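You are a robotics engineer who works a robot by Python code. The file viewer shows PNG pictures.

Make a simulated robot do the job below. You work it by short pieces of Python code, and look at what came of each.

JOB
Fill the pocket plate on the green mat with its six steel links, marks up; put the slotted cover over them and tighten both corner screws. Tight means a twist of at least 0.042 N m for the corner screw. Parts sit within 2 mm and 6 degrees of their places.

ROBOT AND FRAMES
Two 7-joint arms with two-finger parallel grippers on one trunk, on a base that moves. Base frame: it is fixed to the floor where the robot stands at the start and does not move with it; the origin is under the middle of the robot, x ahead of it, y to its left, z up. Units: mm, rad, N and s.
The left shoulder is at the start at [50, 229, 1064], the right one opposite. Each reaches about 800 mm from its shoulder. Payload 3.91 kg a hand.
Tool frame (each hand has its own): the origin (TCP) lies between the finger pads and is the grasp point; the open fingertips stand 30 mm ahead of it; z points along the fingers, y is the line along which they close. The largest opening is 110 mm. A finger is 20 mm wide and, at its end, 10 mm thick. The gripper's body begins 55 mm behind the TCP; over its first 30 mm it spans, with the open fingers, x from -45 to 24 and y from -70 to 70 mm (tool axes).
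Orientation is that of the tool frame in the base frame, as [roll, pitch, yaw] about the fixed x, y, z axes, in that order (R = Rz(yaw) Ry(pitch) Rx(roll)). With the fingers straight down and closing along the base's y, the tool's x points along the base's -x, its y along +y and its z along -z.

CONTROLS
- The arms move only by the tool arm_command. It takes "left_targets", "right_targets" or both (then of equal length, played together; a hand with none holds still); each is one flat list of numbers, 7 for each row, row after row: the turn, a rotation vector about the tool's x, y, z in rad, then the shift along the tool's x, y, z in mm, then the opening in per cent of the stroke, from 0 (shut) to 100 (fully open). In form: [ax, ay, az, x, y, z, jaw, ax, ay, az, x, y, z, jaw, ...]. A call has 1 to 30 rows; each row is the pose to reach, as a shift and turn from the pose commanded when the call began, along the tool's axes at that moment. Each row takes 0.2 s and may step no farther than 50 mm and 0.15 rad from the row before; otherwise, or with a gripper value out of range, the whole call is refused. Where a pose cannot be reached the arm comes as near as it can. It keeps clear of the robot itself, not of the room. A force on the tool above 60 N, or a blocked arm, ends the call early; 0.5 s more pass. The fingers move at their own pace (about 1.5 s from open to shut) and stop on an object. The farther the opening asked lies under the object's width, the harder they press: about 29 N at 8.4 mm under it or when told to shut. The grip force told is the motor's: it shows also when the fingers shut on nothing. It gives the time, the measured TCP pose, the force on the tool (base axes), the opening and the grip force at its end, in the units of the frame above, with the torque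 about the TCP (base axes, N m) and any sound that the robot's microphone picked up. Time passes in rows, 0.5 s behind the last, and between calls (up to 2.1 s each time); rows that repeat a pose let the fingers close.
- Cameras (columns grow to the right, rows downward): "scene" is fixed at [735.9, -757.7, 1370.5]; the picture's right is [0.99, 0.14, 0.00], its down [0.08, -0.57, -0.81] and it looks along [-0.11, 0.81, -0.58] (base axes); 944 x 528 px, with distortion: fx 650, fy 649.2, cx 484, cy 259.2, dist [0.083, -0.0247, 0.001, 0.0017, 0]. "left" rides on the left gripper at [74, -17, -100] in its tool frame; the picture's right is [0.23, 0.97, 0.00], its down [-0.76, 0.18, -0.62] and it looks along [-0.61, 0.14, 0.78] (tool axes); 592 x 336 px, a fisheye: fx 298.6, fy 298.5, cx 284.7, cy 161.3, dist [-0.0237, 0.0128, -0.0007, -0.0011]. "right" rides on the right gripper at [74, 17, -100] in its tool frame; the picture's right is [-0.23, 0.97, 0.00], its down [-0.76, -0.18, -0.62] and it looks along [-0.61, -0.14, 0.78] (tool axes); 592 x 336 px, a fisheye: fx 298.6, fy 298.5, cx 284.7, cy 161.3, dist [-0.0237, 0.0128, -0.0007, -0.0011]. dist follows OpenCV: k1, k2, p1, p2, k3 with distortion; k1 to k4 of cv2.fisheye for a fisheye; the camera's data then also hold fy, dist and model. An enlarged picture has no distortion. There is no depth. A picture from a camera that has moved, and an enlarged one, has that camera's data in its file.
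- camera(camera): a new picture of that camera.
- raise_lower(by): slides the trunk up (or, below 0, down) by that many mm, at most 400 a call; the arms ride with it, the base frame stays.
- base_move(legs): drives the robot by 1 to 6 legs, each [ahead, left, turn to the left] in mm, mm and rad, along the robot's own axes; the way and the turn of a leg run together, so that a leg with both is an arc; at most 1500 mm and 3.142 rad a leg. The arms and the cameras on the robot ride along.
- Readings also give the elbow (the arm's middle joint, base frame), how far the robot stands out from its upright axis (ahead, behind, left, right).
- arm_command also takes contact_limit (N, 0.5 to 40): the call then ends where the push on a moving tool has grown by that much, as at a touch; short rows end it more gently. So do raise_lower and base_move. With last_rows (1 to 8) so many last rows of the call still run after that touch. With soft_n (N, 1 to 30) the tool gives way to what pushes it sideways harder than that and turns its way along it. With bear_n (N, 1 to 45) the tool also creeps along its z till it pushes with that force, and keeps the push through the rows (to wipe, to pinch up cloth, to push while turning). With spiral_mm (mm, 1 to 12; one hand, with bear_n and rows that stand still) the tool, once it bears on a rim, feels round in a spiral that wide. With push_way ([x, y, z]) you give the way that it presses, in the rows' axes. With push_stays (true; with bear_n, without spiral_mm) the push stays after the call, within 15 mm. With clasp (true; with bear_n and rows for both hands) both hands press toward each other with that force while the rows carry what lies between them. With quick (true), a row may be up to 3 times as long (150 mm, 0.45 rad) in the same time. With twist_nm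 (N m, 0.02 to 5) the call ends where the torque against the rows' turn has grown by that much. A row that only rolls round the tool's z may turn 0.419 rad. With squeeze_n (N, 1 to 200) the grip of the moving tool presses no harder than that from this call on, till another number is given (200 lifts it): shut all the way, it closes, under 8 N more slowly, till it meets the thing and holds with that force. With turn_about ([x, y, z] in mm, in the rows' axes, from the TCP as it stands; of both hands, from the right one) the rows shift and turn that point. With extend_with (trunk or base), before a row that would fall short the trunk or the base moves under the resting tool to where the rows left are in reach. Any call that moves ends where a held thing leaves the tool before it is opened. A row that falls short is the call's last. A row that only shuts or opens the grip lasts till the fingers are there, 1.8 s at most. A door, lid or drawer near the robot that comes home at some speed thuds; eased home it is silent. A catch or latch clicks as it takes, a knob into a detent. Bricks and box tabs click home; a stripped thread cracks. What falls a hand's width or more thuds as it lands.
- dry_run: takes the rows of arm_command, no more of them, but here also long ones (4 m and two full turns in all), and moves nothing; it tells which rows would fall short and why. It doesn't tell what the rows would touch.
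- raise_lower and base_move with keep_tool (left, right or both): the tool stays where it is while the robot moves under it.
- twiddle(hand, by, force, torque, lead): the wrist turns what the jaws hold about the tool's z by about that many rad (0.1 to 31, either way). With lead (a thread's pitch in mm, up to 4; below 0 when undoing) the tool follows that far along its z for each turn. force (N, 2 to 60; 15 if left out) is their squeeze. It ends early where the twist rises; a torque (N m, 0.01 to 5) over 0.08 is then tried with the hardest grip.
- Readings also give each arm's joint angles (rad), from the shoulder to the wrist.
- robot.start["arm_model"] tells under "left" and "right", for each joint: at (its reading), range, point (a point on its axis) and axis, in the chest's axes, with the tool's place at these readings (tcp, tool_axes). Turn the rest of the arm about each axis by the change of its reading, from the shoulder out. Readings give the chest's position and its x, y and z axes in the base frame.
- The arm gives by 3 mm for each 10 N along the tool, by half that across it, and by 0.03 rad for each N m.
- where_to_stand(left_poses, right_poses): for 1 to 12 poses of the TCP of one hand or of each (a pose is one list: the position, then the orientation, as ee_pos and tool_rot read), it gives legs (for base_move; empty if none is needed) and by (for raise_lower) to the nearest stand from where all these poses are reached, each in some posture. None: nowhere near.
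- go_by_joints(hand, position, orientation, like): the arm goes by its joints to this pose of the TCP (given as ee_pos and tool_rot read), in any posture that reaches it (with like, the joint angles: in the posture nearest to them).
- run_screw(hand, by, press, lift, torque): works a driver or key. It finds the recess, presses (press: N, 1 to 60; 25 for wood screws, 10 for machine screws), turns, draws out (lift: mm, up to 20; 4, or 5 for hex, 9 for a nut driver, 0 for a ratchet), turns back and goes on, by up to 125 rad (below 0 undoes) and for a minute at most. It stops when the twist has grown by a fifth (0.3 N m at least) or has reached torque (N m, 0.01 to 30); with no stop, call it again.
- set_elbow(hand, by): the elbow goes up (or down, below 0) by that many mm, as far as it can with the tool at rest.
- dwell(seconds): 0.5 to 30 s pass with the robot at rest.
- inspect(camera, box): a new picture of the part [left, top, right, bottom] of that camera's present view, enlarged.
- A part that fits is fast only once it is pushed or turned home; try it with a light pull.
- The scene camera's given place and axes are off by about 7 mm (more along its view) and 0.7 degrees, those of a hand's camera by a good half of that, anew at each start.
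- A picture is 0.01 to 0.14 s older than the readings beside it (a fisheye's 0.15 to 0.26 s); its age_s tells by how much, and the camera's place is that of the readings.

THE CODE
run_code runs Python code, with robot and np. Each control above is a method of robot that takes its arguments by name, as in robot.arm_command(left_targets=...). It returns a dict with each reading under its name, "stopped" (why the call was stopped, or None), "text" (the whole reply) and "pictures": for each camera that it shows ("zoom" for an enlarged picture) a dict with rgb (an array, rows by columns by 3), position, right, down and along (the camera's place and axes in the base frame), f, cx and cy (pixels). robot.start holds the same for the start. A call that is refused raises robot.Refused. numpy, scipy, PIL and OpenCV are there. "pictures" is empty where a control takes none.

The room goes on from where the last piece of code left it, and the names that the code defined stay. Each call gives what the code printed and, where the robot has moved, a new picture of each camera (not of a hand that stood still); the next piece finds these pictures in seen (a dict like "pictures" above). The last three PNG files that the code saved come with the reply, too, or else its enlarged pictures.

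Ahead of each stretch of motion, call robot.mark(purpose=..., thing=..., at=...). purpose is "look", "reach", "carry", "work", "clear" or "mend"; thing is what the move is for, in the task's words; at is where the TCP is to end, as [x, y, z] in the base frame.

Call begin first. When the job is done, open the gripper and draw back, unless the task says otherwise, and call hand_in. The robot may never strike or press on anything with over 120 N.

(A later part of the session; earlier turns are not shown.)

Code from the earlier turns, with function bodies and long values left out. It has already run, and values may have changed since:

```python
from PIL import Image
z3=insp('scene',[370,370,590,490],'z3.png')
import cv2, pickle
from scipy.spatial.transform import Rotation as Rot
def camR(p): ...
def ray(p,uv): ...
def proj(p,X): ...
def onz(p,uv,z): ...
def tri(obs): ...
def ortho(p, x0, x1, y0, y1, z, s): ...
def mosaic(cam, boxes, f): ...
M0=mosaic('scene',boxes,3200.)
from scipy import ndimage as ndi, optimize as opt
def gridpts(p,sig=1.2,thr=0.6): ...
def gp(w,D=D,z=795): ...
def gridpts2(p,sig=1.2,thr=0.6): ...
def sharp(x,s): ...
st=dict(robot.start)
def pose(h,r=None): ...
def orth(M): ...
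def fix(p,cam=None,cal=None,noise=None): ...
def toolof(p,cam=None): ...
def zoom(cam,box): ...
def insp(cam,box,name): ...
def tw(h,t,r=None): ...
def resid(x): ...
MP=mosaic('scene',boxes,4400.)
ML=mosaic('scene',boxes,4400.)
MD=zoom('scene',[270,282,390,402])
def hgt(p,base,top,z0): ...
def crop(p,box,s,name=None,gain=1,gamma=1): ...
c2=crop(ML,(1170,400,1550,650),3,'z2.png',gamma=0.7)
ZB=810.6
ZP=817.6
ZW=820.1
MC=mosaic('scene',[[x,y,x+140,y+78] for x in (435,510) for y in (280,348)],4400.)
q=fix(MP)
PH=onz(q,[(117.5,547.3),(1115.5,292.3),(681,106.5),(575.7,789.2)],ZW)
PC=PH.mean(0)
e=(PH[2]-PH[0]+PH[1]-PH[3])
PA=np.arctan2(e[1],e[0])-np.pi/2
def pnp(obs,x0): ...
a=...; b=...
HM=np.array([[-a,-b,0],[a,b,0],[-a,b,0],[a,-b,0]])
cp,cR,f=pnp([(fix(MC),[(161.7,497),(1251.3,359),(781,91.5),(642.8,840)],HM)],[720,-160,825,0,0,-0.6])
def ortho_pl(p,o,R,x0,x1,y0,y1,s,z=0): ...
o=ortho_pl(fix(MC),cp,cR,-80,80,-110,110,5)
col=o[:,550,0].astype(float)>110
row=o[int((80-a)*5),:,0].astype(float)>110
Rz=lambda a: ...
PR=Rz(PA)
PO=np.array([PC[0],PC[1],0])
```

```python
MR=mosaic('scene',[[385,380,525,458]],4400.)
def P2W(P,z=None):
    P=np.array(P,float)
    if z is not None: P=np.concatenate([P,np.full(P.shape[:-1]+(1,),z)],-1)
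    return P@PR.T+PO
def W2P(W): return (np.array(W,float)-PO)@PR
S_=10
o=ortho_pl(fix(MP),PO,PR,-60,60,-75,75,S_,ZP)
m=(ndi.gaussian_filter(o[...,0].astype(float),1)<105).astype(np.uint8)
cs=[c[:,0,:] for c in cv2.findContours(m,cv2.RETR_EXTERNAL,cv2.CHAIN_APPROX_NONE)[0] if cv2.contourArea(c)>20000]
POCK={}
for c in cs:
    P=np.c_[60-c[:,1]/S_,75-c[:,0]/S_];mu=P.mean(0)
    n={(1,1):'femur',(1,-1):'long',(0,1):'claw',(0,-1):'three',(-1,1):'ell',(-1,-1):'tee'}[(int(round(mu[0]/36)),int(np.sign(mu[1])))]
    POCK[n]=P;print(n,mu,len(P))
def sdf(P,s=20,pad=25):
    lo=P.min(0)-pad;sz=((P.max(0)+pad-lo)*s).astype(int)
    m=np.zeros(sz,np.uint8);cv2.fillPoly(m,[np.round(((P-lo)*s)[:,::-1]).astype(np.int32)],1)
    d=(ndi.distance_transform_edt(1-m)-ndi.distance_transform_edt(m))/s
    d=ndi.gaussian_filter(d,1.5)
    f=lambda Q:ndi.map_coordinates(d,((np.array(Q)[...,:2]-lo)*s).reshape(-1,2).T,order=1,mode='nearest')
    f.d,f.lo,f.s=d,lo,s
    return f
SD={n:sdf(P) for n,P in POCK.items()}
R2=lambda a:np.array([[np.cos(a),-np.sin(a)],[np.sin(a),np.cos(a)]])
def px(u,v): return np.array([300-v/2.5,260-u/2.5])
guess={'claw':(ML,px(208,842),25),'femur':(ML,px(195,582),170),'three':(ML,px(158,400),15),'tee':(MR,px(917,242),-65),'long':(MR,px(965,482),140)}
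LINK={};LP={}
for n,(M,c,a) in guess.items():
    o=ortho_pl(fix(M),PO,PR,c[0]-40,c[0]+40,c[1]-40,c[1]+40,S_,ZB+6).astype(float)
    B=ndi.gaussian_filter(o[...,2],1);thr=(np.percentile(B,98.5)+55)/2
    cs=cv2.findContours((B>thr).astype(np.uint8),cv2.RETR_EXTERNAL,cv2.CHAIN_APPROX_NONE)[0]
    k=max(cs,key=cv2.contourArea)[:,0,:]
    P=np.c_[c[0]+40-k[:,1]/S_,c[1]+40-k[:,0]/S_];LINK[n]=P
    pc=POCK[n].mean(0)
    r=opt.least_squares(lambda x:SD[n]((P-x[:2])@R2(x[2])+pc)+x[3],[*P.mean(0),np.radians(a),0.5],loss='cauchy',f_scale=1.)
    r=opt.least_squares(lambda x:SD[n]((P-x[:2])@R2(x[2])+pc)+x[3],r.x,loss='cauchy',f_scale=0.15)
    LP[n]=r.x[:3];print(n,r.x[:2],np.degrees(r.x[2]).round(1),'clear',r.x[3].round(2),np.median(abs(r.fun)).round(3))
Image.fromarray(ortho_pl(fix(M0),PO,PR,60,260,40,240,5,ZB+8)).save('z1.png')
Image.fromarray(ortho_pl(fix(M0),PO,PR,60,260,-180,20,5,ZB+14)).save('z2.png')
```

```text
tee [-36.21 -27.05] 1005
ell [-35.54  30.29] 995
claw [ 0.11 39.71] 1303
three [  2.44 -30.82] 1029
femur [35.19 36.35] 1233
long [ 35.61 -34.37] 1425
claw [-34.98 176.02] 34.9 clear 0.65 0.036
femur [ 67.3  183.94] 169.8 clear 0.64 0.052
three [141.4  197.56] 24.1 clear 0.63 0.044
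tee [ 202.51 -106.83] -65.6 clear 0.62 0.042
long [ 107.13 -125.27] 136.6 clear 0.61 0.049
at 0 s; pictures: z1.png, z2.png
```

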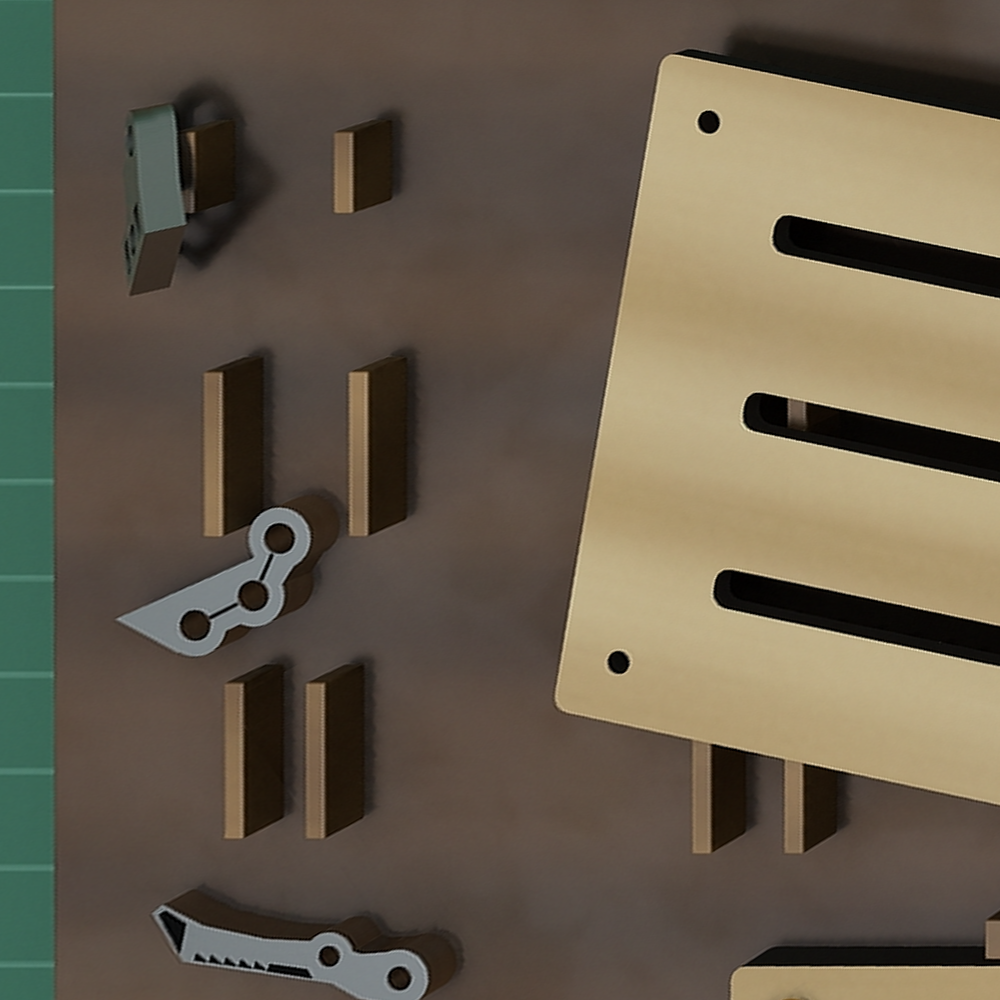

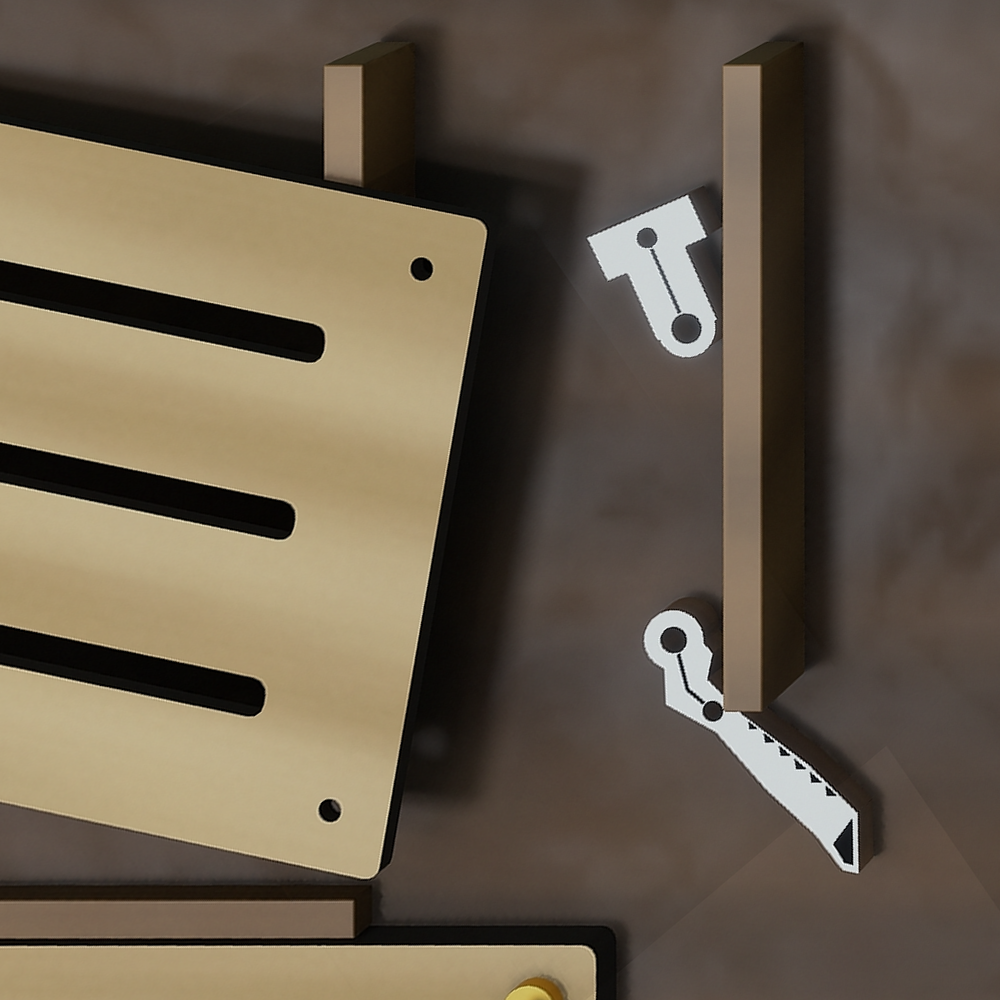

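```python
PCEN={n:P.mean(0) for n,P in POCK.items()}
SHAPE={};COM={}
for n,f in SD.items():
    m=(f.d<-0.6).astype(np.uint8)
    k=max(cv2.findContours(m,cv2.RETR_EXTERNAL,cv2.CHAIN_APPROX_NONE)[0],key=len)[:,0,::-1]
    SHAPE[n]=(k/f.s+f.lo)[::3];COM[n]=np.argwhere(m).mean(0)/f.s+f.lo
    print(n,COM[n],'mass g',m.sum()/400*6*7.85e-3)
def rect(x0,x1,y0,y1): return np.array([[x0,y0],[x1,y0],[x1,y1],[x0,y1]],float)
r1=lambda u0,v0,u1,v1:rect(260-v1/5,260-v0/5,240-u1/5,240-u0/5)
r2=lambda u0,v0,u1,v1:rect(260-v1/5,260-v0/5,20-u1/5,20-u0/5)
OBST=[(r1(178,131,198,212),8),(r1(334,131,354,212),8),(r1(203,372,224,536),8),(r1(349,372,369,536),8),(r1(224,682,245,838),8),(r1(305,682,326,838),8),
      (r2(723,65,762,711),14),(r2(324,65,363,711),14),(rect(20,40,143,213),16),
      (W2P(cp+np.c_[rect(-66.7,66.7,-94.5,94.5),np.zeros(4)]@cR.T)[:,:2],20),(rect(-66.7,66.7,-94.5,94.5),7)]
def L2B(n,P): return (P-PCEN[n])@R2(LP[n][2]).T+LP[n][:2]
om=np.zeros((2000,2600),np.uint8)
for P,h in OBST: cv2.fillPoly(om,[np.round(((P-[-100,-260])*5)[:,::-1]).astype(np.int32)],1)
od=ndi.distance_transform_edt(1-om)/5
odist=lambda Q:ndi.map_coordinates(od,((Q[:,:2]-[-100,-260])*5).T,order=1,mode='nearest')
def width(n,th,off):
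    # th: closing direction in pocket frame; off: offset of finger centre across it from COM
    e=np.array([np.cos(th),np.sin(th)]);t=np.array([-e[1],e[0]])
    P=SHAPE[n]-COM[n];m=abs(P@t-off)<10;u=P[m]@e;v=P[m]@t
    return u.min(),u.max(),v[u<u.min()+0.12],v[u>u.max()-0.12],e,t
def foot(n,th,off,gap):
    lo,hi,_,_,e,t=width(n,th,off)
    g=np.array([[a,b] for a in np.linspace(0,10+gap,9) for b in np.linspace(-10,10,15)])
    return np.vstack([COM[n]+np.outer(hi+g[:,0],e)+np.outer(g[:,1]+off,t),COM[n]+np.outer(lo-g[:,0],e)+np.outer(g[:,1]+off,t)])
for n in POCK:
    print(n);out={}
    for thd in np.arange(-90,90,1.):
        for off in np.arange(-16,16.1,1):
            lo,hi,a_,b_,e,t=width(n,np.radians(thd),off)
            mg=min(a_.max()-b_.min(),b_.max()-a_.min())
            if mg>1.5:
                cl=odist(L2B(n,foot(n,np.radians(thd),off,2))).min() if n!='ell' else 9
                if cl>0.3: out.setdefault(thd,[]).append((int(off),round(float(mg)),round(float(min(cl,9)),1),round(float(hi-lo),1)))
    for k,v in out.items(): print('  ',k,'off',v[0][0],v[-1][0],'best',max(v,key=lambda q:min(q[1],2*q[2])-0.1*abs(q[0])))
```

```text
tee [-36.23 -27.5 ] mass g 21.611246249999994
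ell [-36.29  30.19] mass g 23.830598249999998
claw [-0.49 42.06] mass g 21.119875499999996
three [  1.63 -31.48] mass g 22.14159225
femur [35.37 38.14] mass g 21.544128750000002
long [ 35.47 -35.49] mass g 26.492337
tee
   31.0 off 10 10 best (10, 4, 0.5, 23.4)
   86.0 off 7 7 best (7, 2, 0.4, 30.8)
   87.0 off 5 6 best (5, 2, 1.5, 30.8)
   88.0 off 4 5 best (5, 5, 1.0, 30.7)
   89.0 off 5 5 best (5, 3, 0.6, 30.8)
ell
   -90.0 off 9 12 best (9, 3, 9.0, 22.1)
   -89.0 off 9 11 best (9, 4, 9.0, 22.1)
   -88.0 off 9 12 best (10, 3, 9.0, 22.0)
   -87.0 off 10 11 best (10, 2, 9.0, 22.1)
   -86.0 off 10 11 best (10, 2, 9.0, 22.1)
   -74.0 off 4 4 best (4, 2, 9.0, 24.5)
   -73.0 off 4 4 best (4, 2, 9.0, 24.4)
   -71.0 off 3 3 best (3, 4, 9.0, 24.7)
   -70.0 off 3 3 best (3, 4, 9.0, 24.6)
   -53.0 off 8 8 best (8, 3, 9.0, 23.6)
   -49.0 off 1 6 best (1, 6, 9.0, 24.3)
   -42.0 off -2 -2 best (-2, 4, 9.0, 23.5)
   -31.0 off -15 -14 best (-14, 2, 9.0, 16.8)
   -30.0 off -15 -13 best (-13, 4, 9.0, 16.8)
   -29.0 off -15 -13 best (-13, 4, 9.0, 16.8)
   -28.0 off -12 -12 best (-12, 5, 9.0, 16.9)
   -26.0 off -11 -11 best (-11, 5, 9.0, 17.0)
   -25.0 off -10 -10 best (-10, 5, 9.0, 17.2)
   -22.0 off -8 -8 best (-8, 4, 9.0, 17.3)
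   -18.0 off -3 -3 best (-3, 3, 9.0, 25.1)
   -17.0 off -2 -2 best (-2, 4, 9.0, 25.3)
   -16.0 off 0 1 best (0, 6, 9.0, 25.4)
   -15.0 off 2 2 best (2, 6, 9.0, 25.2)
   -14.0 off 3 3 best (3, 7, 9.0, 25.1)
   -13.0 off 4 4 best (4, 7, 9.0, 25.1)
   -12.0 off 5 5 best (5, 7, 9.0, 24.9)
   -11.0 off 6 6 best (6, 7, 9.0, 24.8)
   -10.0 off 7 7 best (7, 6, 9.0, 24.6)
   -9.0 off 8 8 best (8, 5, 9.0, 24.4)
   -8.0 off 9 9 best (9, 4, 9.0, 24.3)
   -6.0 off 10 10 best (10, 2, 9.0, 24.0)
   -5.0 off 13 15 best (13, 3, 9.0, 23.7)
   -4.0 off 11 16 best (12, 3, 9.0, 23.7)
   -3.0 off 11 16 best (11, 4, 9.0, 23.8)
   -2.0 off 12 16 best (12, 3, 9.0, 23.6)
   -1.0 off 13 14 best (13, 2, 9.0, 23.7)
   0.0 off 14 14 best (14, 2, 9.0, 23.6)
   83.0 off 16 16 best (16, 2, 9.0, 27.6)
   86.0 off 15 16 best (15, 2, 9.0, 27.6)
   87.0 off 15 16 best (15, 2, 9.0, 27.5)
   88.0 off 14 16 best (14, 2, 9.0, 27.5)
   89.0 off -12 -9 best (-9, 2, 9.0, 22.1)
claw
   -80.0 off -7 -7 best (-7, 2, 9.0, 46.7)
   -77.0 off -9 -7 best (-7, 2, 9.0, 46.6)
   -48.0 off 10 15 best (10, 4, 9.0, 12.6)
   -42.0 off 8 8 best (8, 8, 9.0, 13.6)
   -40.0 off 7 7 best (7, 9, 9.0, 14.0)
   -38.0 off 6 6 best (6, 10, 9.0, 14.3)
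   -36.0 off 5 5 best (5, 9, 9.0, 14.5)
   -34.0 off 4 4 best (4, 9, 9.0, 14.7)
   -22.0 off 2 2 best (2, 5, 9.0, 13.2)
   -14.0 off 1 1 best (1, 4, 9.0, 11.3)
   -7.0 off -2 -2 best (-2, 3, 9.0, 10.4)
   -5.0 off -3 -3 best (-3, 3, 9.0, 10.0)
   -3.0 off -4 -4 best (-4, 10, 9.0, 9.6)
   0.0 off -5 -5 best (-5, 10, 9.0, 9.2)
   3.0 off -6 -6 best (-6, 8, 9.0, 8.8)
   6.0 off -7 -7 best (-7, 7, 9.0, 8.6)
   8.0 off -8 -8 best (-8, 7, 9.0, 8.5)
   9.0 off -9 -9 best (-9, 6, 9.0, 8.5)
   11.0 off -10 -10 best (-10, 8, 9.0, 8.4)
   13.0 off -11 -11 best (-11, 13, 9.0, 8.2)
   15.0 off -12 -12 best (-12, 11, 9.0, 8.2)
   17.0 off -13 -13 best (-13, 10, 9.0, 8.2)
   19.0 off -14 -14 best (-14, 9, 9.0, 8.0)
three
femur
Traceback (most recent call last):
  File "code17", line 32, in <module>
    lo,hi,a_,b_,e,t=width(n,np.radians(thd),off)
                    ~~~~~^^^^^^^^^^^^^^^^^^^^^^^
  File "code17", line 23, in width
    return u.min(),u.max(),v[u<u.min()+0.12],v[u>u.max()-0.12],e,t
           ~~~~~^^
ValueError: zero-size array to reduction operation minimum which has no identity
at 0 s; pictures: none, as the robot has not moved
```

```python
def width(n,th,off):
    e=np.array([np.cos(th),np.sin(th)]);t=np.array([-e[1],e[0]])
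    P=SHAPE[n]-COM[n];m=abs(P@t-off)<10;u=P[m]@e;v=P[m]@t
    if len(u)==0: return 0,0,np.array([99]),np.array([-99]),e,t
    return u.min(),u.max(),v[u<u.min()+0.12],v[u>u.max()-0.12],e,t
for n in ('three','femur','long'):
    print(n);out={}
    for thd in np.arange(-90,90,1.):
        for off in np.arange(-22,22.1,0.5):
            lo,hi,a_,b_,e,t=width(n,np.radians(thd),off)
            mg=min(a_.max()-b_.min(),b_.max()-a_.min())
            if mg>0.5:
                cl=odist(L2B(n,foot(n,np.radians(thd),off,1.5))).min()
                if cl>0.1: out.setdefault(thd,[]).append((float(off),round(float(mg)),round(float(min(cl,9)),1),round(float(hi-lo),1)))
    for k,v in out.items(): print('  ',k,'off',v[0][0],v[-1][0],'best',max(v,key=lambda q:min(q[1],2*q[2])-0.1*abs(q[0])))
def drawmap(x0,x1,y0,y1,s,G={},gap=1.5,flat=True):
    im=np.full((int((x1-x0)*s),int((y1-y0)*s),3),255,np.uint8)
    T=lambda P:np.round(np.c_[(y1-P[:,1])*s,(x1-P[:,0])*s]).astype(np.int32)
    for P,h in OBST: cv2.fillPoly(im,[T(P)],(190,150,100))
    for n in LP: cv2.fillPoly(im,[T(L2B(n,SHAPE[n]))],(120,120,140));cv2.circle(im,tuple(int(v) for v in T(L2B(n,COM[n][None]))[0]),3,(255,0,0),-1)
    for n in POCK: cv2.fillPoly(im,[T(POCK[n])],(20,20,20))
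    for n,(thd,off) in G.items():
        lo,hi,_,_,e,t=width(n,np.radians(thd),off)
        for a0,a1 in((hi+gap,hi+gap+10),(lo-gap,lo-gap-10)):
            F=np.array([COM[n]+a*e+b*t for a,b in((a0,off-10),(a1,off-10),(a1,off+10),(a0,off+10))])
            cv2.polylines(im,[T(F)],True,(0,0,255),1)
            if n in LP: cv2.polylines(im,[T(L2B(n,F))],True,(0,0,255),1)
    return im
G={'three':(0,15),'tee':(88,4.5),'claw':(0,-5),'femur':(0,-5),'long':(0,10),'ell':(90,-10)}
Image.fromarray(drawmap(-75,250,-175,240,3.5,G)).save('z1.png')
Image.fromarray(drawmap(100,190,150,240,10,G)).save('z2.png')
```

```text
three
   -87.0 off 14.0 14.5 best (14.5, 1, 0.6, 42.8)
   -19.0 off 17.0 17.0 best (17.0, 1, 5.3, 14.3)
   -16.0 off 17.0 17.0 best (17.0, 1, 5.0, 14.2)
   -15.0 off 17.0 18.0 best (17.0, 1, 4.6, 14.2)
   -14.0 off 16.5 18.5 best (16.5, 1, 3.8, 14.3)
   -13.0 off 16.5 18.5 best (16.5, 1, 3.4, 14.2)
   -12.0 off 16.5 18.5 best (16.5, 1, 3.0, 14.2)
   -11.0 off 17.0 18.5 best (17.0, 1, 3.1, 14.1)
   -10.0 off 17.0 18.5 best (17.0, 1, 2.7, 14.1)
   -9.0 off 18.0 18.5 best (18.0, 1, 3.3, 13.8)
   -8.0 off 18.0 19.5 best (18.0, 1, 2.9, 13.8)
   -7.0 off 17.5 19.5 best (17.5, 1, 2.1, 13.9)
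   -6.0 off 17.5 19.5 best (17.5, 1, 1.7, 13.9)
   -5.0 off 17.5 20.0 best (17.5, 1, 1.3, 13.9)
   -4.0 off 17.0 19.5 best (17.5, 2, 1.0, 13.8)
   -3.0 off 17.0 20.0 best (17.5, 2, 0.6, 13.8)
   -2.0 off 17.5 20.0 best (18.0, 1, 0.7, 13.8)
   -1.0 off 18.0 20.0 best (18.5, 1, 0.9, 13.8)
   0.0 off 18.5 20.0 best (18.5, 1, 0.5, 13.9)
femur
   -9.0 off -22.0 -20.5 best (-20.5, 8, 7.1, 9.4)
   -8.0 off -19.5 -19.0 best (-19.5, 8, 7.1, 9.4)
   -7.0 off -18.5 -18.0 best (-18.5, 7, 7.1, 9.3)
   -6.0 off -17.0 7.0 best (7.0, 12, 6.9, 11.2)
   -5.0 off -16.5 8.0 best (4.5, 10, 7.2, 11.3)
   -4.0 off 2.5 22.0 best (2.5, 8, 7.3, 11.3)
   -3.0 off -14.5 22.0 best (1.5, 7, 7.5, 11.2)
   -2.0 off -13.5 22.0 best (0.5, 6, 6.8, 11.0)
   -1.0 off -0.5 22.0 best (0.0, 5, 6.5, 10.9)
   0.0 off -12.0 22.0 best (-12.0, 5, 7.8, 8.1)
   1.0 off -11.0 22.0 best (-11.0, 4, 7.9, 7.9)
   2.0 off -10.5 22.0 best (-9.0, 20, 8.1, 7.7)
   3.0 off -8.5 22.0 best (-8.5, 8, 8.1, 7.9)
   4.0 off -6.0 22.0 best (-3.0, 1, 6.8, 10.1)
   5.0 off -6.0 22.0 best (-3.5, 1, 7.0, 10.1)
   6.0 off -5.5 22.0 best (-3.5, 1, 7.3, 10.1)
   7.0 off -6.5 22.0 best (-6.5, 2, 8.1, 9.3)
   8.0 off -6.0 22.0 best (-3.5, 1, 8.0, 10.1)
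   9.0 off -4.5 22.0 best (-3.5, 1, 8.3, 10.2)
   10.0 off -3.5 22.0 best (-3.5, 1, 8.6, 10.3)
   11.0 off 20.5 22.0 best (20.5, 1, 5.8, 11.4)
   12.0 off 20.5 22.0 best (20.5, 1, 5.6, 11.4)
   13.0 off 20.5 22.0 best (20.5, 2, 5.5, 11.4)
   14.0 off 21.0 22.0 best (21.0, 3, 5.4, 11.4)
   15.0 off 21.0 22.0 best (21.5, 3, 5.4, 11.4)
   16.0 off 21.5 22.0 best (22.0, 3, 5.3, 11.4)
   17.0 off 22.0 22.0 best (22.0, 2, 5.3, 11.4)
   85.0 off -7.5 10.5 best (0.0, 1, 7.4, 56.9)
   86.0 off -7.5 11.0 best (0.0, 1, 7.9, 56.9)
long
   -3.0 off 22.0 22.0 best (22.0, 8, 9.0, 10.0)
   -2.0 off 19.0 20.5 best (20.5, 11, 9.0, 9.9)
   -1.0 off 17.0 18.0 best (18.0, 16, 9.0, 9.7)
   0.0 off 9.0 16.0 best (15.0, 12, 6.1, 9.5)
   1.0 off 9.5 14.5 best (13.0, 7, 3.8, 9.5)
   2.0 off 9.5 11.0 best (11.0, 3, 1.6, 9.6)
   82.0 off -9.0 9.5 best (0.0, 1, 9.0, 66.2)
at 0 s; pictures: z1.png, z2.png
```

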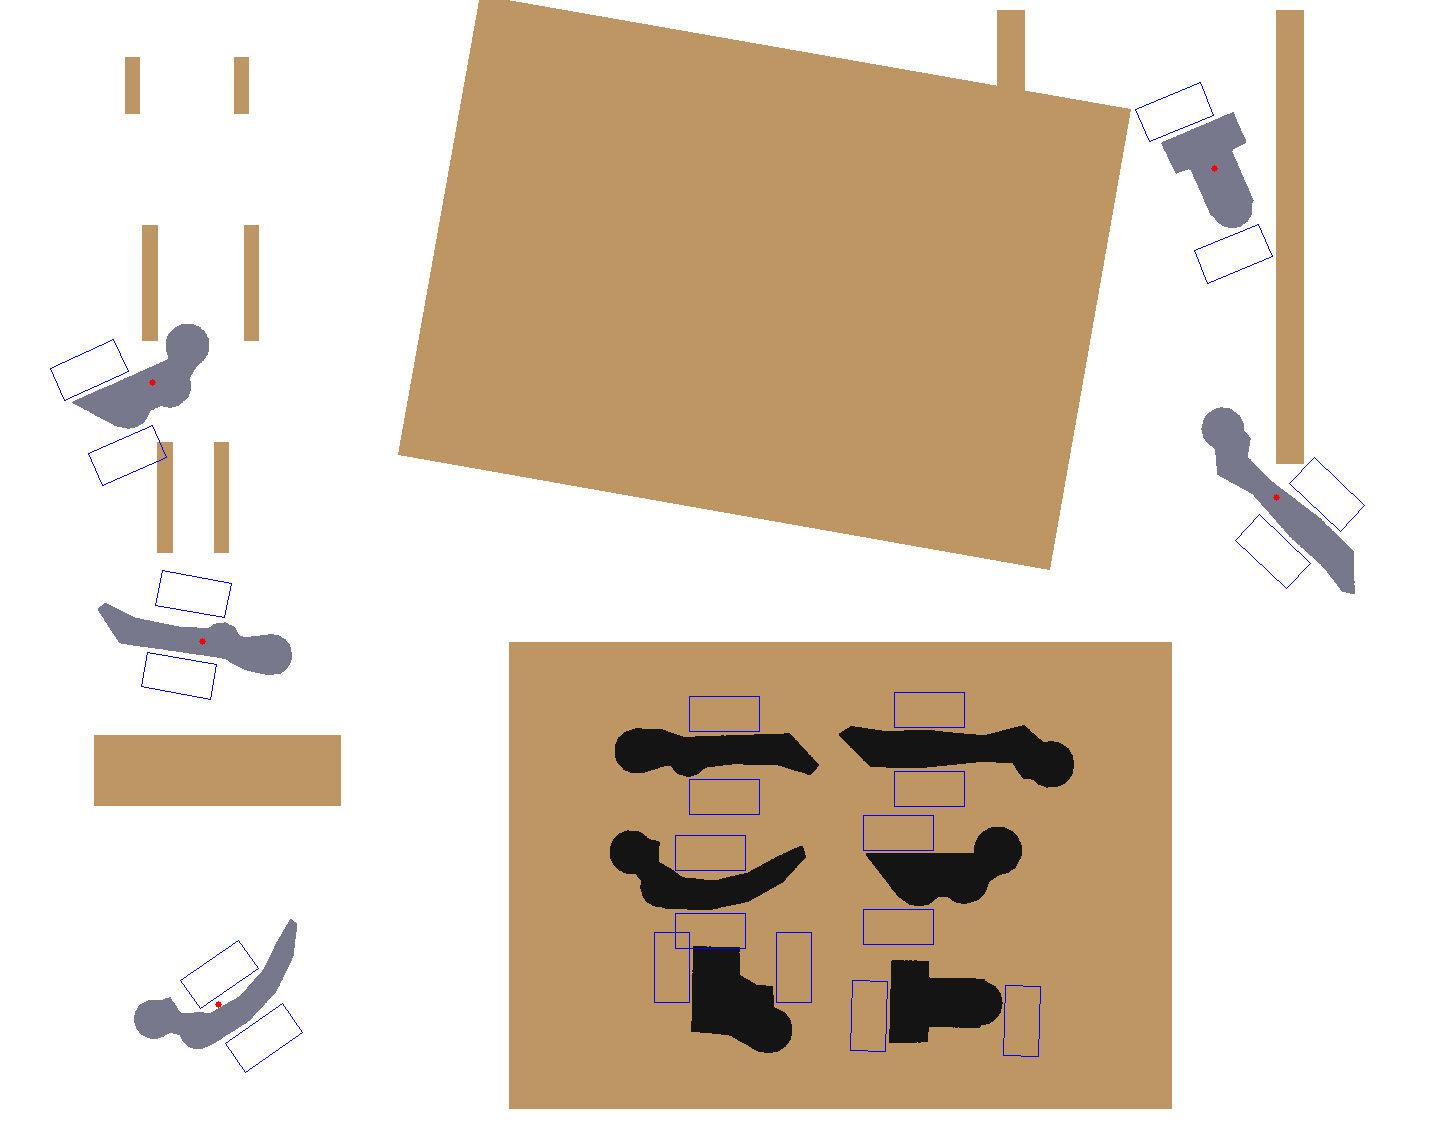

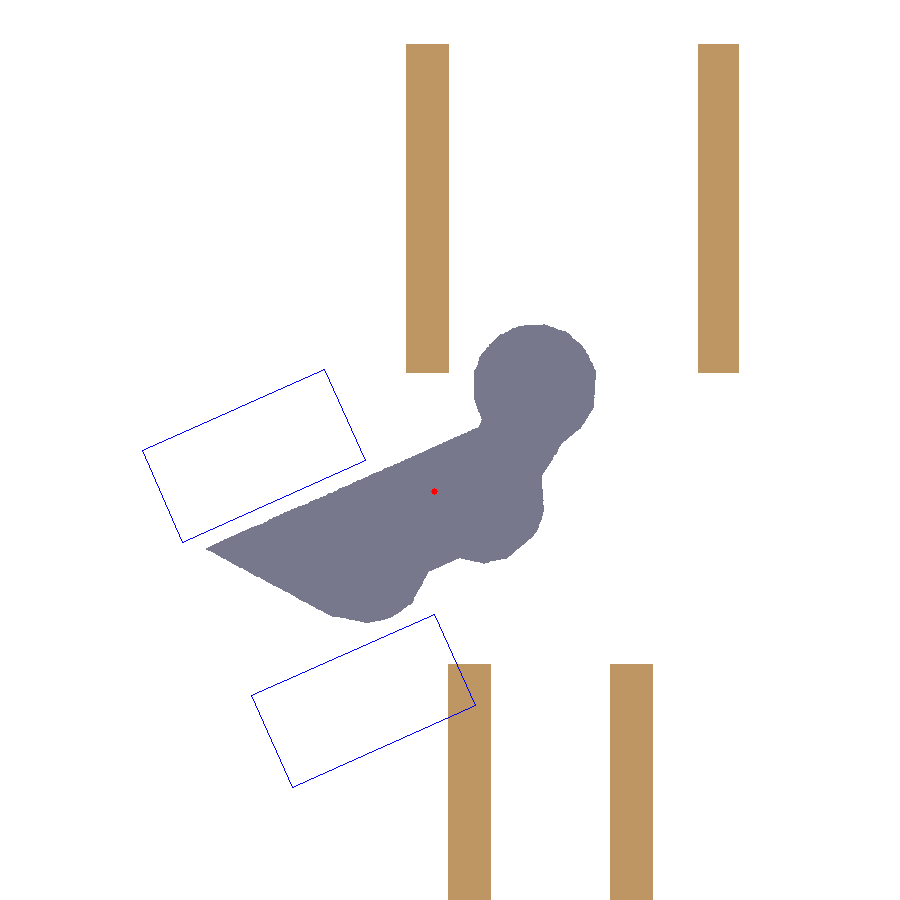

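```python
b1=zoom('scene',[0,60,420,480]);crop(b1,(0,0,944,523),1.4,'z1.png',gamma=0.6)
b2=zoom('right',[0,0,300,130]);crop(b2,(0,0,592,592),1.4,'z2.png',gamma=0.6)
b3=zoom('left',[130,0,420,220]);crop(b3,(0,0,592,592),1.4,'z3.png',gamma=0.6)
sc=fix(st['pictures']['scene'],'scene')
def ony(p,uv,y):
    d=ray(p,uv); return p['position']+d*((y-p['position'][1])/d[:,1])[:,None]
print(ony(sc,[(175,415),(130,410)],-110),ony(sc,[(305,325),(270,340)],110),ony(sc,[(120,200),(155,125),(137,205)],0))
print(hgt(MD,(462,321),(404,46),ZB+45),W2P(hgt(MD,(462,321),(404,46),ZB+45)[0]))
```

```text
[[ 118.43 -110.    505.55]
 [  39.98 -110.    505.97]] [[258.61 110.   525.26]
 [179.   110.   475.62]] [[ 74.29   0.   851.39]
 [170.93   0.   978.74]
 [ 98.52   0.   844.99]]
(array([ 491.36, -273.4 ,  855.6 ]), np.float64(89.37), array([ 1.62, -0.33])) [   1.35 -153.42  855.6 ]
at 0 s; pictures: z1.png, z2.png, z3.png
```

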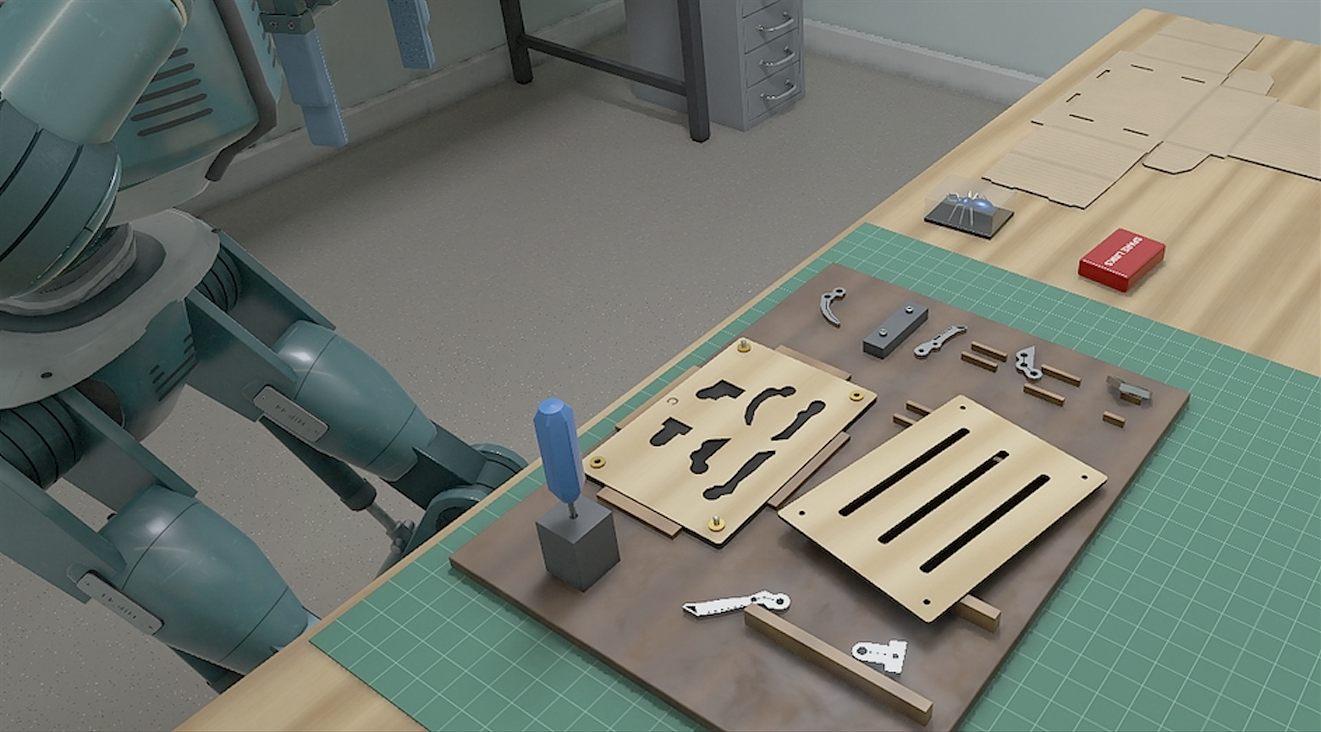

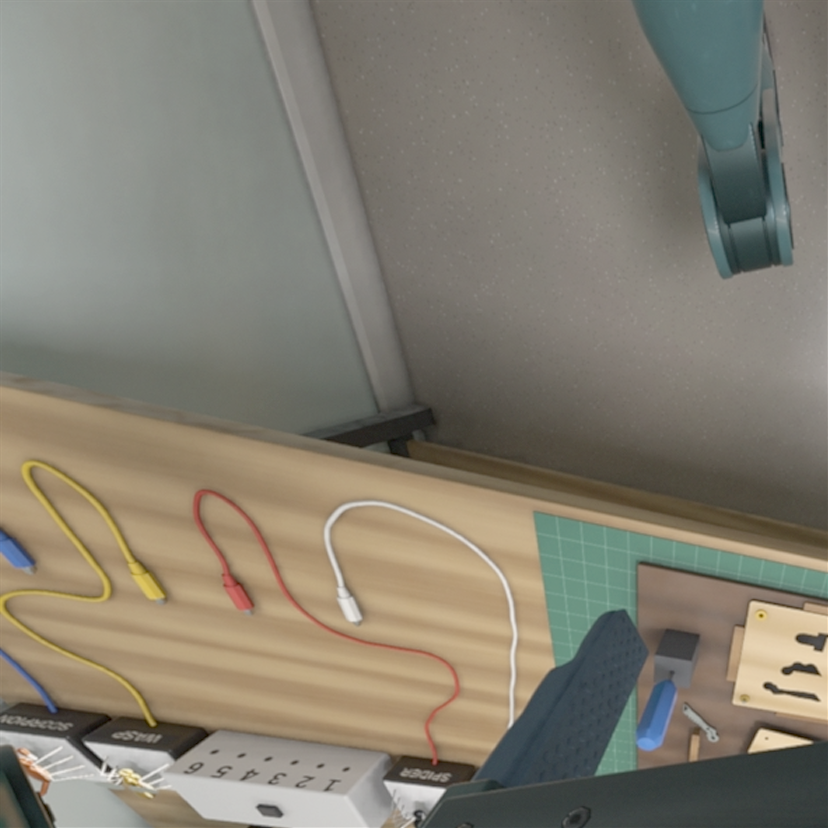

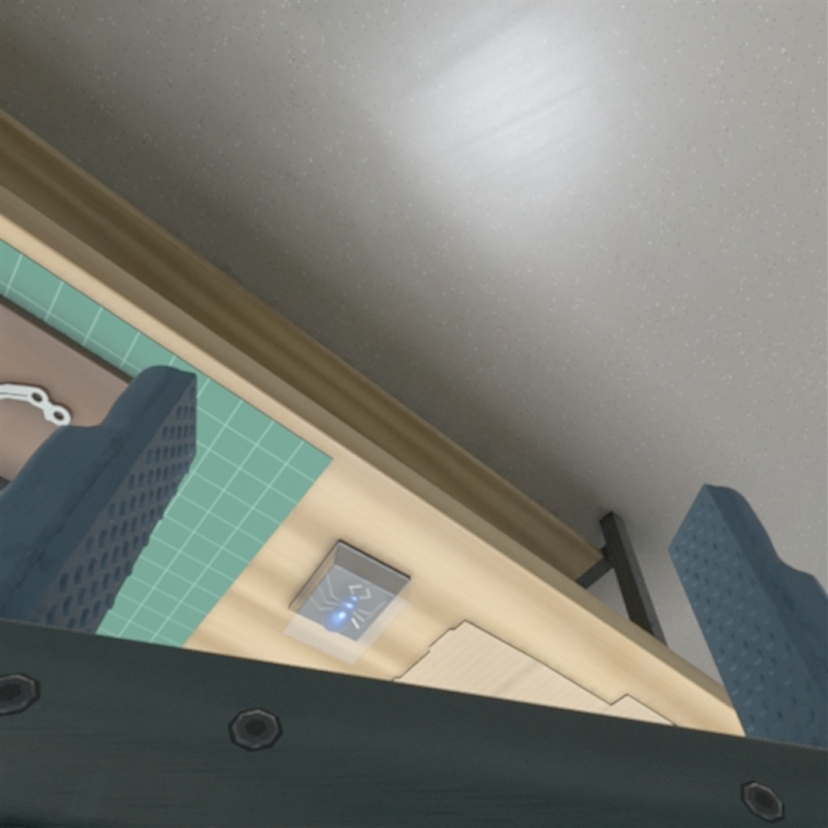

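```python
B,h,_=hgt(b3,(612/1.4,514/1.4),(620/1.4,555/1.4),0);print('leg',W2P(B),h)
print('table edge',W2P(onz(sc,[(300,335),(600,105)],798)))
pp=lambda u,v:np.array([80-v/5,110-u/5])
P=SHAPE['ell']
A_=P[np.argmax(P@[1,1])];H_=P[np.argmax(P@[-1,1.5])];print(A_,H_)
M=np.array([[*A_,0],[*H_,0],[*A_,-6],[*H_,-6],[*pp(448,620),0]])-[*PCEN['ell'],0]
ep,eR,f=pnp([(fix(c2),[(110,80),(262,170),(86,150),(240,242),(541,243)],M)],[*P2W([222,212],822),*Rot.from_matrix(PR@Rot.from_rotvec([-0.6,0,0]).as_matrix()@Rz(2.0)).as_rotvec()])
print(W2P(ep),PR.T@eR,f)
bot=W2P(np.c_[P-PCEN['ell'],np.full(len(P),-6)]@eR.T+ep);print('lowest',bot[np.argmin(bot[:,2])])
AM=robot.start['arm_model']
def fk(h,q):
    m=AM[h];R=np.eye(3);t=np.zeros(3);pts=[]
    for i in range(7):
        a=np.array(m['axis'][i]);a/=np.linalg.norm(a);p=np.array(m['point'][i]);pts.append(R@p+t)
        Ri=Rot.from_rotvec(a*(q[i]-m['at'][i])).as_matrix();t=R@(p-Ri@p)+t;R=R@Ri
    return R@m['tcp']+t,R@np.array(m['tool_axes']).T,np.array(pts)
R0=np.diag([-1.,1,-1])
def TR(psi): return PR@Rz(np.radians(psi))@R0
def ik(h,p,R,base,q0=None):
    Rb=Rz(base[2]);pc=Rb.T@(p-[base[0],base[1],base[3]]);Rc=Rb.T@R
    rg=np.array(AM[h]['range']);qn=np.array(AM[h]['at']);qn[6]=0;qn[5]=1.6;qn[0]=1.4
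    def res(q):
        a,b,_=fk(h,q);return np.r_[a-pc,300*Rot.from_matrix(b@Rc.T).as_rotvec(),0.5*(q-qn)*[1,1,1,.3,1,1,.1]]
    r=opt.least_squares(res,qn if q0 is None else q0,bounds=(rg[:,0],rg[:,1]))
    return r.x,np.linalg.norm(r.fun[:6]).round(1)
for X0,Y0,hd in((-370,40,0),(-370,20,12)):
    b=[*P2W([X0,Y0,0])[:2],PA+np.radians(hd),1064];print('base',b)
    for h,xy,psi in(('left',(-35,175),125),('left',(0,37),90),('left',(67,190),82),('left',(35,30),272),('left',(130,213),114),('left',(0,-14),90),('left',(-30,30),0),('left',(-30,30),180),('left',(-77,0),5),('left',(94,35),-5),
        ('right',(200,-103),-68),('right',(-36,-27),-2),('right',(100,-135),-133),('right',(35,-23),-270),('right',(245,8),-190),('right',(77,0),-180),('left',(245,8),170),('left',(77,0),180),('right',(94,35),-10),('right',(-77,0),0)):
        print(h,xy,psi,*ik(h,P2W(xy,845),TR(psi),b))
```

```text
leg [  90.1  1005.94    0.  ] 131.25
table edge [[-103.29 -110.46  798.  ]
 [-113.67  747.07  798.  ]]
[-21.05  41.4 ] [-44.   41.9]
[215.88 222.68 811.8 ] [[-0.72 -0.7   0.01]
 [ 0.6  -0.6   0.53]
 [-0.36  0.39  0.85]] [ 4.17 -5.74  5.11 -5.38 -2.2   6.32 -4.18  6.6  -2.88 -1.78]
lowest [206.11 228.54 801.26]
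base [np.float64(241.6790212762371), np.float64(62.720241062821714), np.float64(-0.4517026549942451), 1064]
left (-35, 175) 125 [ 1.36  0.77 -1.46  2.24 -1.71  1.64  0.5 ] 0.0
left (0, 37) 90 [ 1.43  0.28 -1.52  1.86 -1.7   1.62  0.  ] 0.0
left (67, 190) 82 [ 1.4   0.71 -1.45  1.86 -1.69  1.62 -0.56] 0.0
left (35, 30) 272 [ 1.96  0.12 -2.1   1.72 -1.21  1.07  3.  ] 0.0
left (130, 213) 114 [ 1.42  0.66 -1.45  1.6  -1.69  1.6  -0.22] 0.0
left (0, -14) 90 [ 1.44  0.12 -1.53  1.72 -1.69  1.61  0.03] 0.0
left (-30, 30) 0 [ 1.43  0.26 -1.53  1.94 -1.7   1.63 -1.47] 0.0
left (-30, 30) 180 [ 1.42  0.26 -1.53  1.94 -1.7   1.63  1.68] 0.0
left (-77, 0) 5 [ 1.43  0.14 -1.55  2.   -1.7   1.63 -1.2 ] 0.0
left (94, 35) -5 [ 1.46  0.21 -1.51  1.49 -1.69  1.6  -1.96] 0.0
right (200, -103) -68 [ 1.47  0.42 -1.49  1.19 -1.67  1.57 -1.19] 0.0
right (-36, -27) -2 [ 1.38  0.52 -1.48  2.14 -1.72  1.66 -1.5 ] 0.0
right (100, -135) -133 [ 1.38  0.72 -1.42  1.74 -1.7   1.63  0.19] 0.0
right (35, -23) -270 [ 1.41  0.48 -1.48  1.88 -1.7   1.63  2.96] 0.0
right (245, 8) -190 [ 1.52 -0.07 -1.57  0.53 -1.61  1.53  0.78] 0.0
right (77, 0) -180 [ 1.44  0.37 -1.5   1.66 -1.69  1.61  1.29] 0.0
left (245, 8) 170 [ 1.52 -0.37 -1.55  0.13 -1.62  1.51  0.32] 9.8
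left (77, 0) 180 [ 1.46  0.12 -1.52  1.46 -1.69  1.59  1.34] 0.0
right (94, 35) -10 [ 1.46  0.24 -1.52  1.51 -1.68  1.59 -1.71] 0.0
right (-77, 0) 0 [ 1.38  0.42 -1.51  2.21 -1.72  1.66 -1.36] 0.0
base [np.float64(232.9490602035063), np.float64(44.72613703765268), np.float64(-0.24226314475492555), 1064]
left (-35, 175) 125 [ 1.4   0.57 -1.48  2.08 -1.7   1.64  0.33] 0.0
left (0, 37) 90 [ 1.44  0.1  -1.54  1.72 -1.69  1.61 -0.17] 0.0
left (67, 190) 82 [ 1.43  0.46 -1.48  1.66 -1.69  1.61 -0.72] 0.0
left (35, 30) 272 [ 1.45  0.05 -1.53  1.56 -1.69  1.6   2.9 ] 0.0
left (130, 213) 114 [ 1.46  0.37 -1.49  1.35 -1.68  1.59 -0.39] 0.0
left (0, -14) 90 [ 1.45 -0.06 -1.55  1.58 -1.69  1.6  -0.14] 0.0
left (-30, 30) 0 [ 1.44  0.1  -1.54  1.81 -1.69  1.62 -1.64] 0.0
left (-30, 30) 180 [ 1.44  0.1  -1.54  1.81 -1.7   1.62  1.5 ] 0.0
left (-77, 0) 5 [ 1.44  0.   -1.56  1.9  -1.7   1.62 -1.38] 0.0
left (94, 35) -5 [ 1.47 -0.02 -1.53  1.28 -1.68  1.58 -2.14] 0.0
right (200, -103) -68 [ 1.41  0.73 -1.42  1.45 -1.69  1.6  -1.03] 0.0
right (-36, -27) -2 [ 1.33  0.7  -1.43  2.28 -1.72  1.67 -1.34] 0.0
right (100, -135) -133 [ 1.31  0.99 -1.34  1.93 -1.7   1.63  0.32] 0.0
right (35, -23) -270 [ 1.8   0.63 -1.94  2.11 -1.57  1.29 -3.  ] 27.0
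right (245, 8) -190 [ 1.49  0.32 -1.51  0.98 -1.65  1.56  1.04] 0.0
right (77, 0) -180 [ 1.39  0.6  -1.45  1.84 -1.71  1.63  1.44] 0.0
left (245, 8) 170 [ 1.52 -0.4  -1.57  0.36 -1.61  1.45  0.38] 46.5
left (77, 0) 180 [ 1.47 -0.1  -1.54  1.28 -1.68  1.58  1.17] 0.0
right (94, 35) -10 [ 1.42  0.48 -1.47  1.7  -1.7   1.61 -1.55] 0.0
right (-77, 0) 0 [ 1.35  0.56 -1.48  2.33 -1.73  1.68 -1.18] 0.0
at 0 s; pictures: none, as the robot has not moved
```

```python
tgt=P2W([-372,30,0])[:2];th=PA+np.radians(8)
V=np.array([[np.sin(th)/th,-(1-np.cos(th))/th],[(1-np.cos(th))/th,np.sin(th)/th]])
leg=np.linalg.solve(V,tgt);print(tgt,th,leg)
robot.mark(purpose='reach',thing='steel links',at=[float(v) for v in (*(tgt+R2(th)@[472,243]),1055)])
last=robot.base_move(legs=[[float(leg[0]),float(leg[1]),float(th)]])
print(last['text'])
```

```text
[235.51  54.6 ] -0.3120763148346988 [225.08  90.9 ]
time_s: 2.0
left_ee_pos: [748.2, 143.0, 1057.0]
left_tool_rot: [-3.141, 0.001, 2.836]
left_contact_force: [0.8, -0.2, 0.4]
left_ft_torque: [0.03, 0.03, -0.03]
left_grip_width: 109.9
left_gripper_force: 0.0
left_joint angles: [1.789, 0.78, -1.295, 1.569, -1.403, 1.995, -2.295]
left_elbow: [617.4, 383.6, 1117.9]
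right_ee_pos: [507.9, -157.0, 1083.4]
right_tool_rot: [3.14, -0.003, 2.836]
right_contact_force: [-1.1, 0.2, 0.2]
right_ft_torque: [0.01, 0.02, 0.02]
right_grip_width: 110.1
right_gripper_force: 0.1
right_joint angles: [1.815, 0.579, -1.11, 1.974, -1.108, 2.011, -1.592]
right_elbow: [403.4, -405.0, 1136.4]
trunk travel left (down, up): [-284.0, 219.0]
robot x, y, heading: [222.6, 56.6, -0.31]
stands out: [520.0, 295.0, 503.0, 452.0]
chest position: [224.1, 55.5, 1063.1]
chest axes: [[0.9533, -0.3019, -0.0003], [0.3019, 0.9533, -0.0001], [0.0003, 0.0, 1.0]]
at 2 s; pictures: scene, right, left
```

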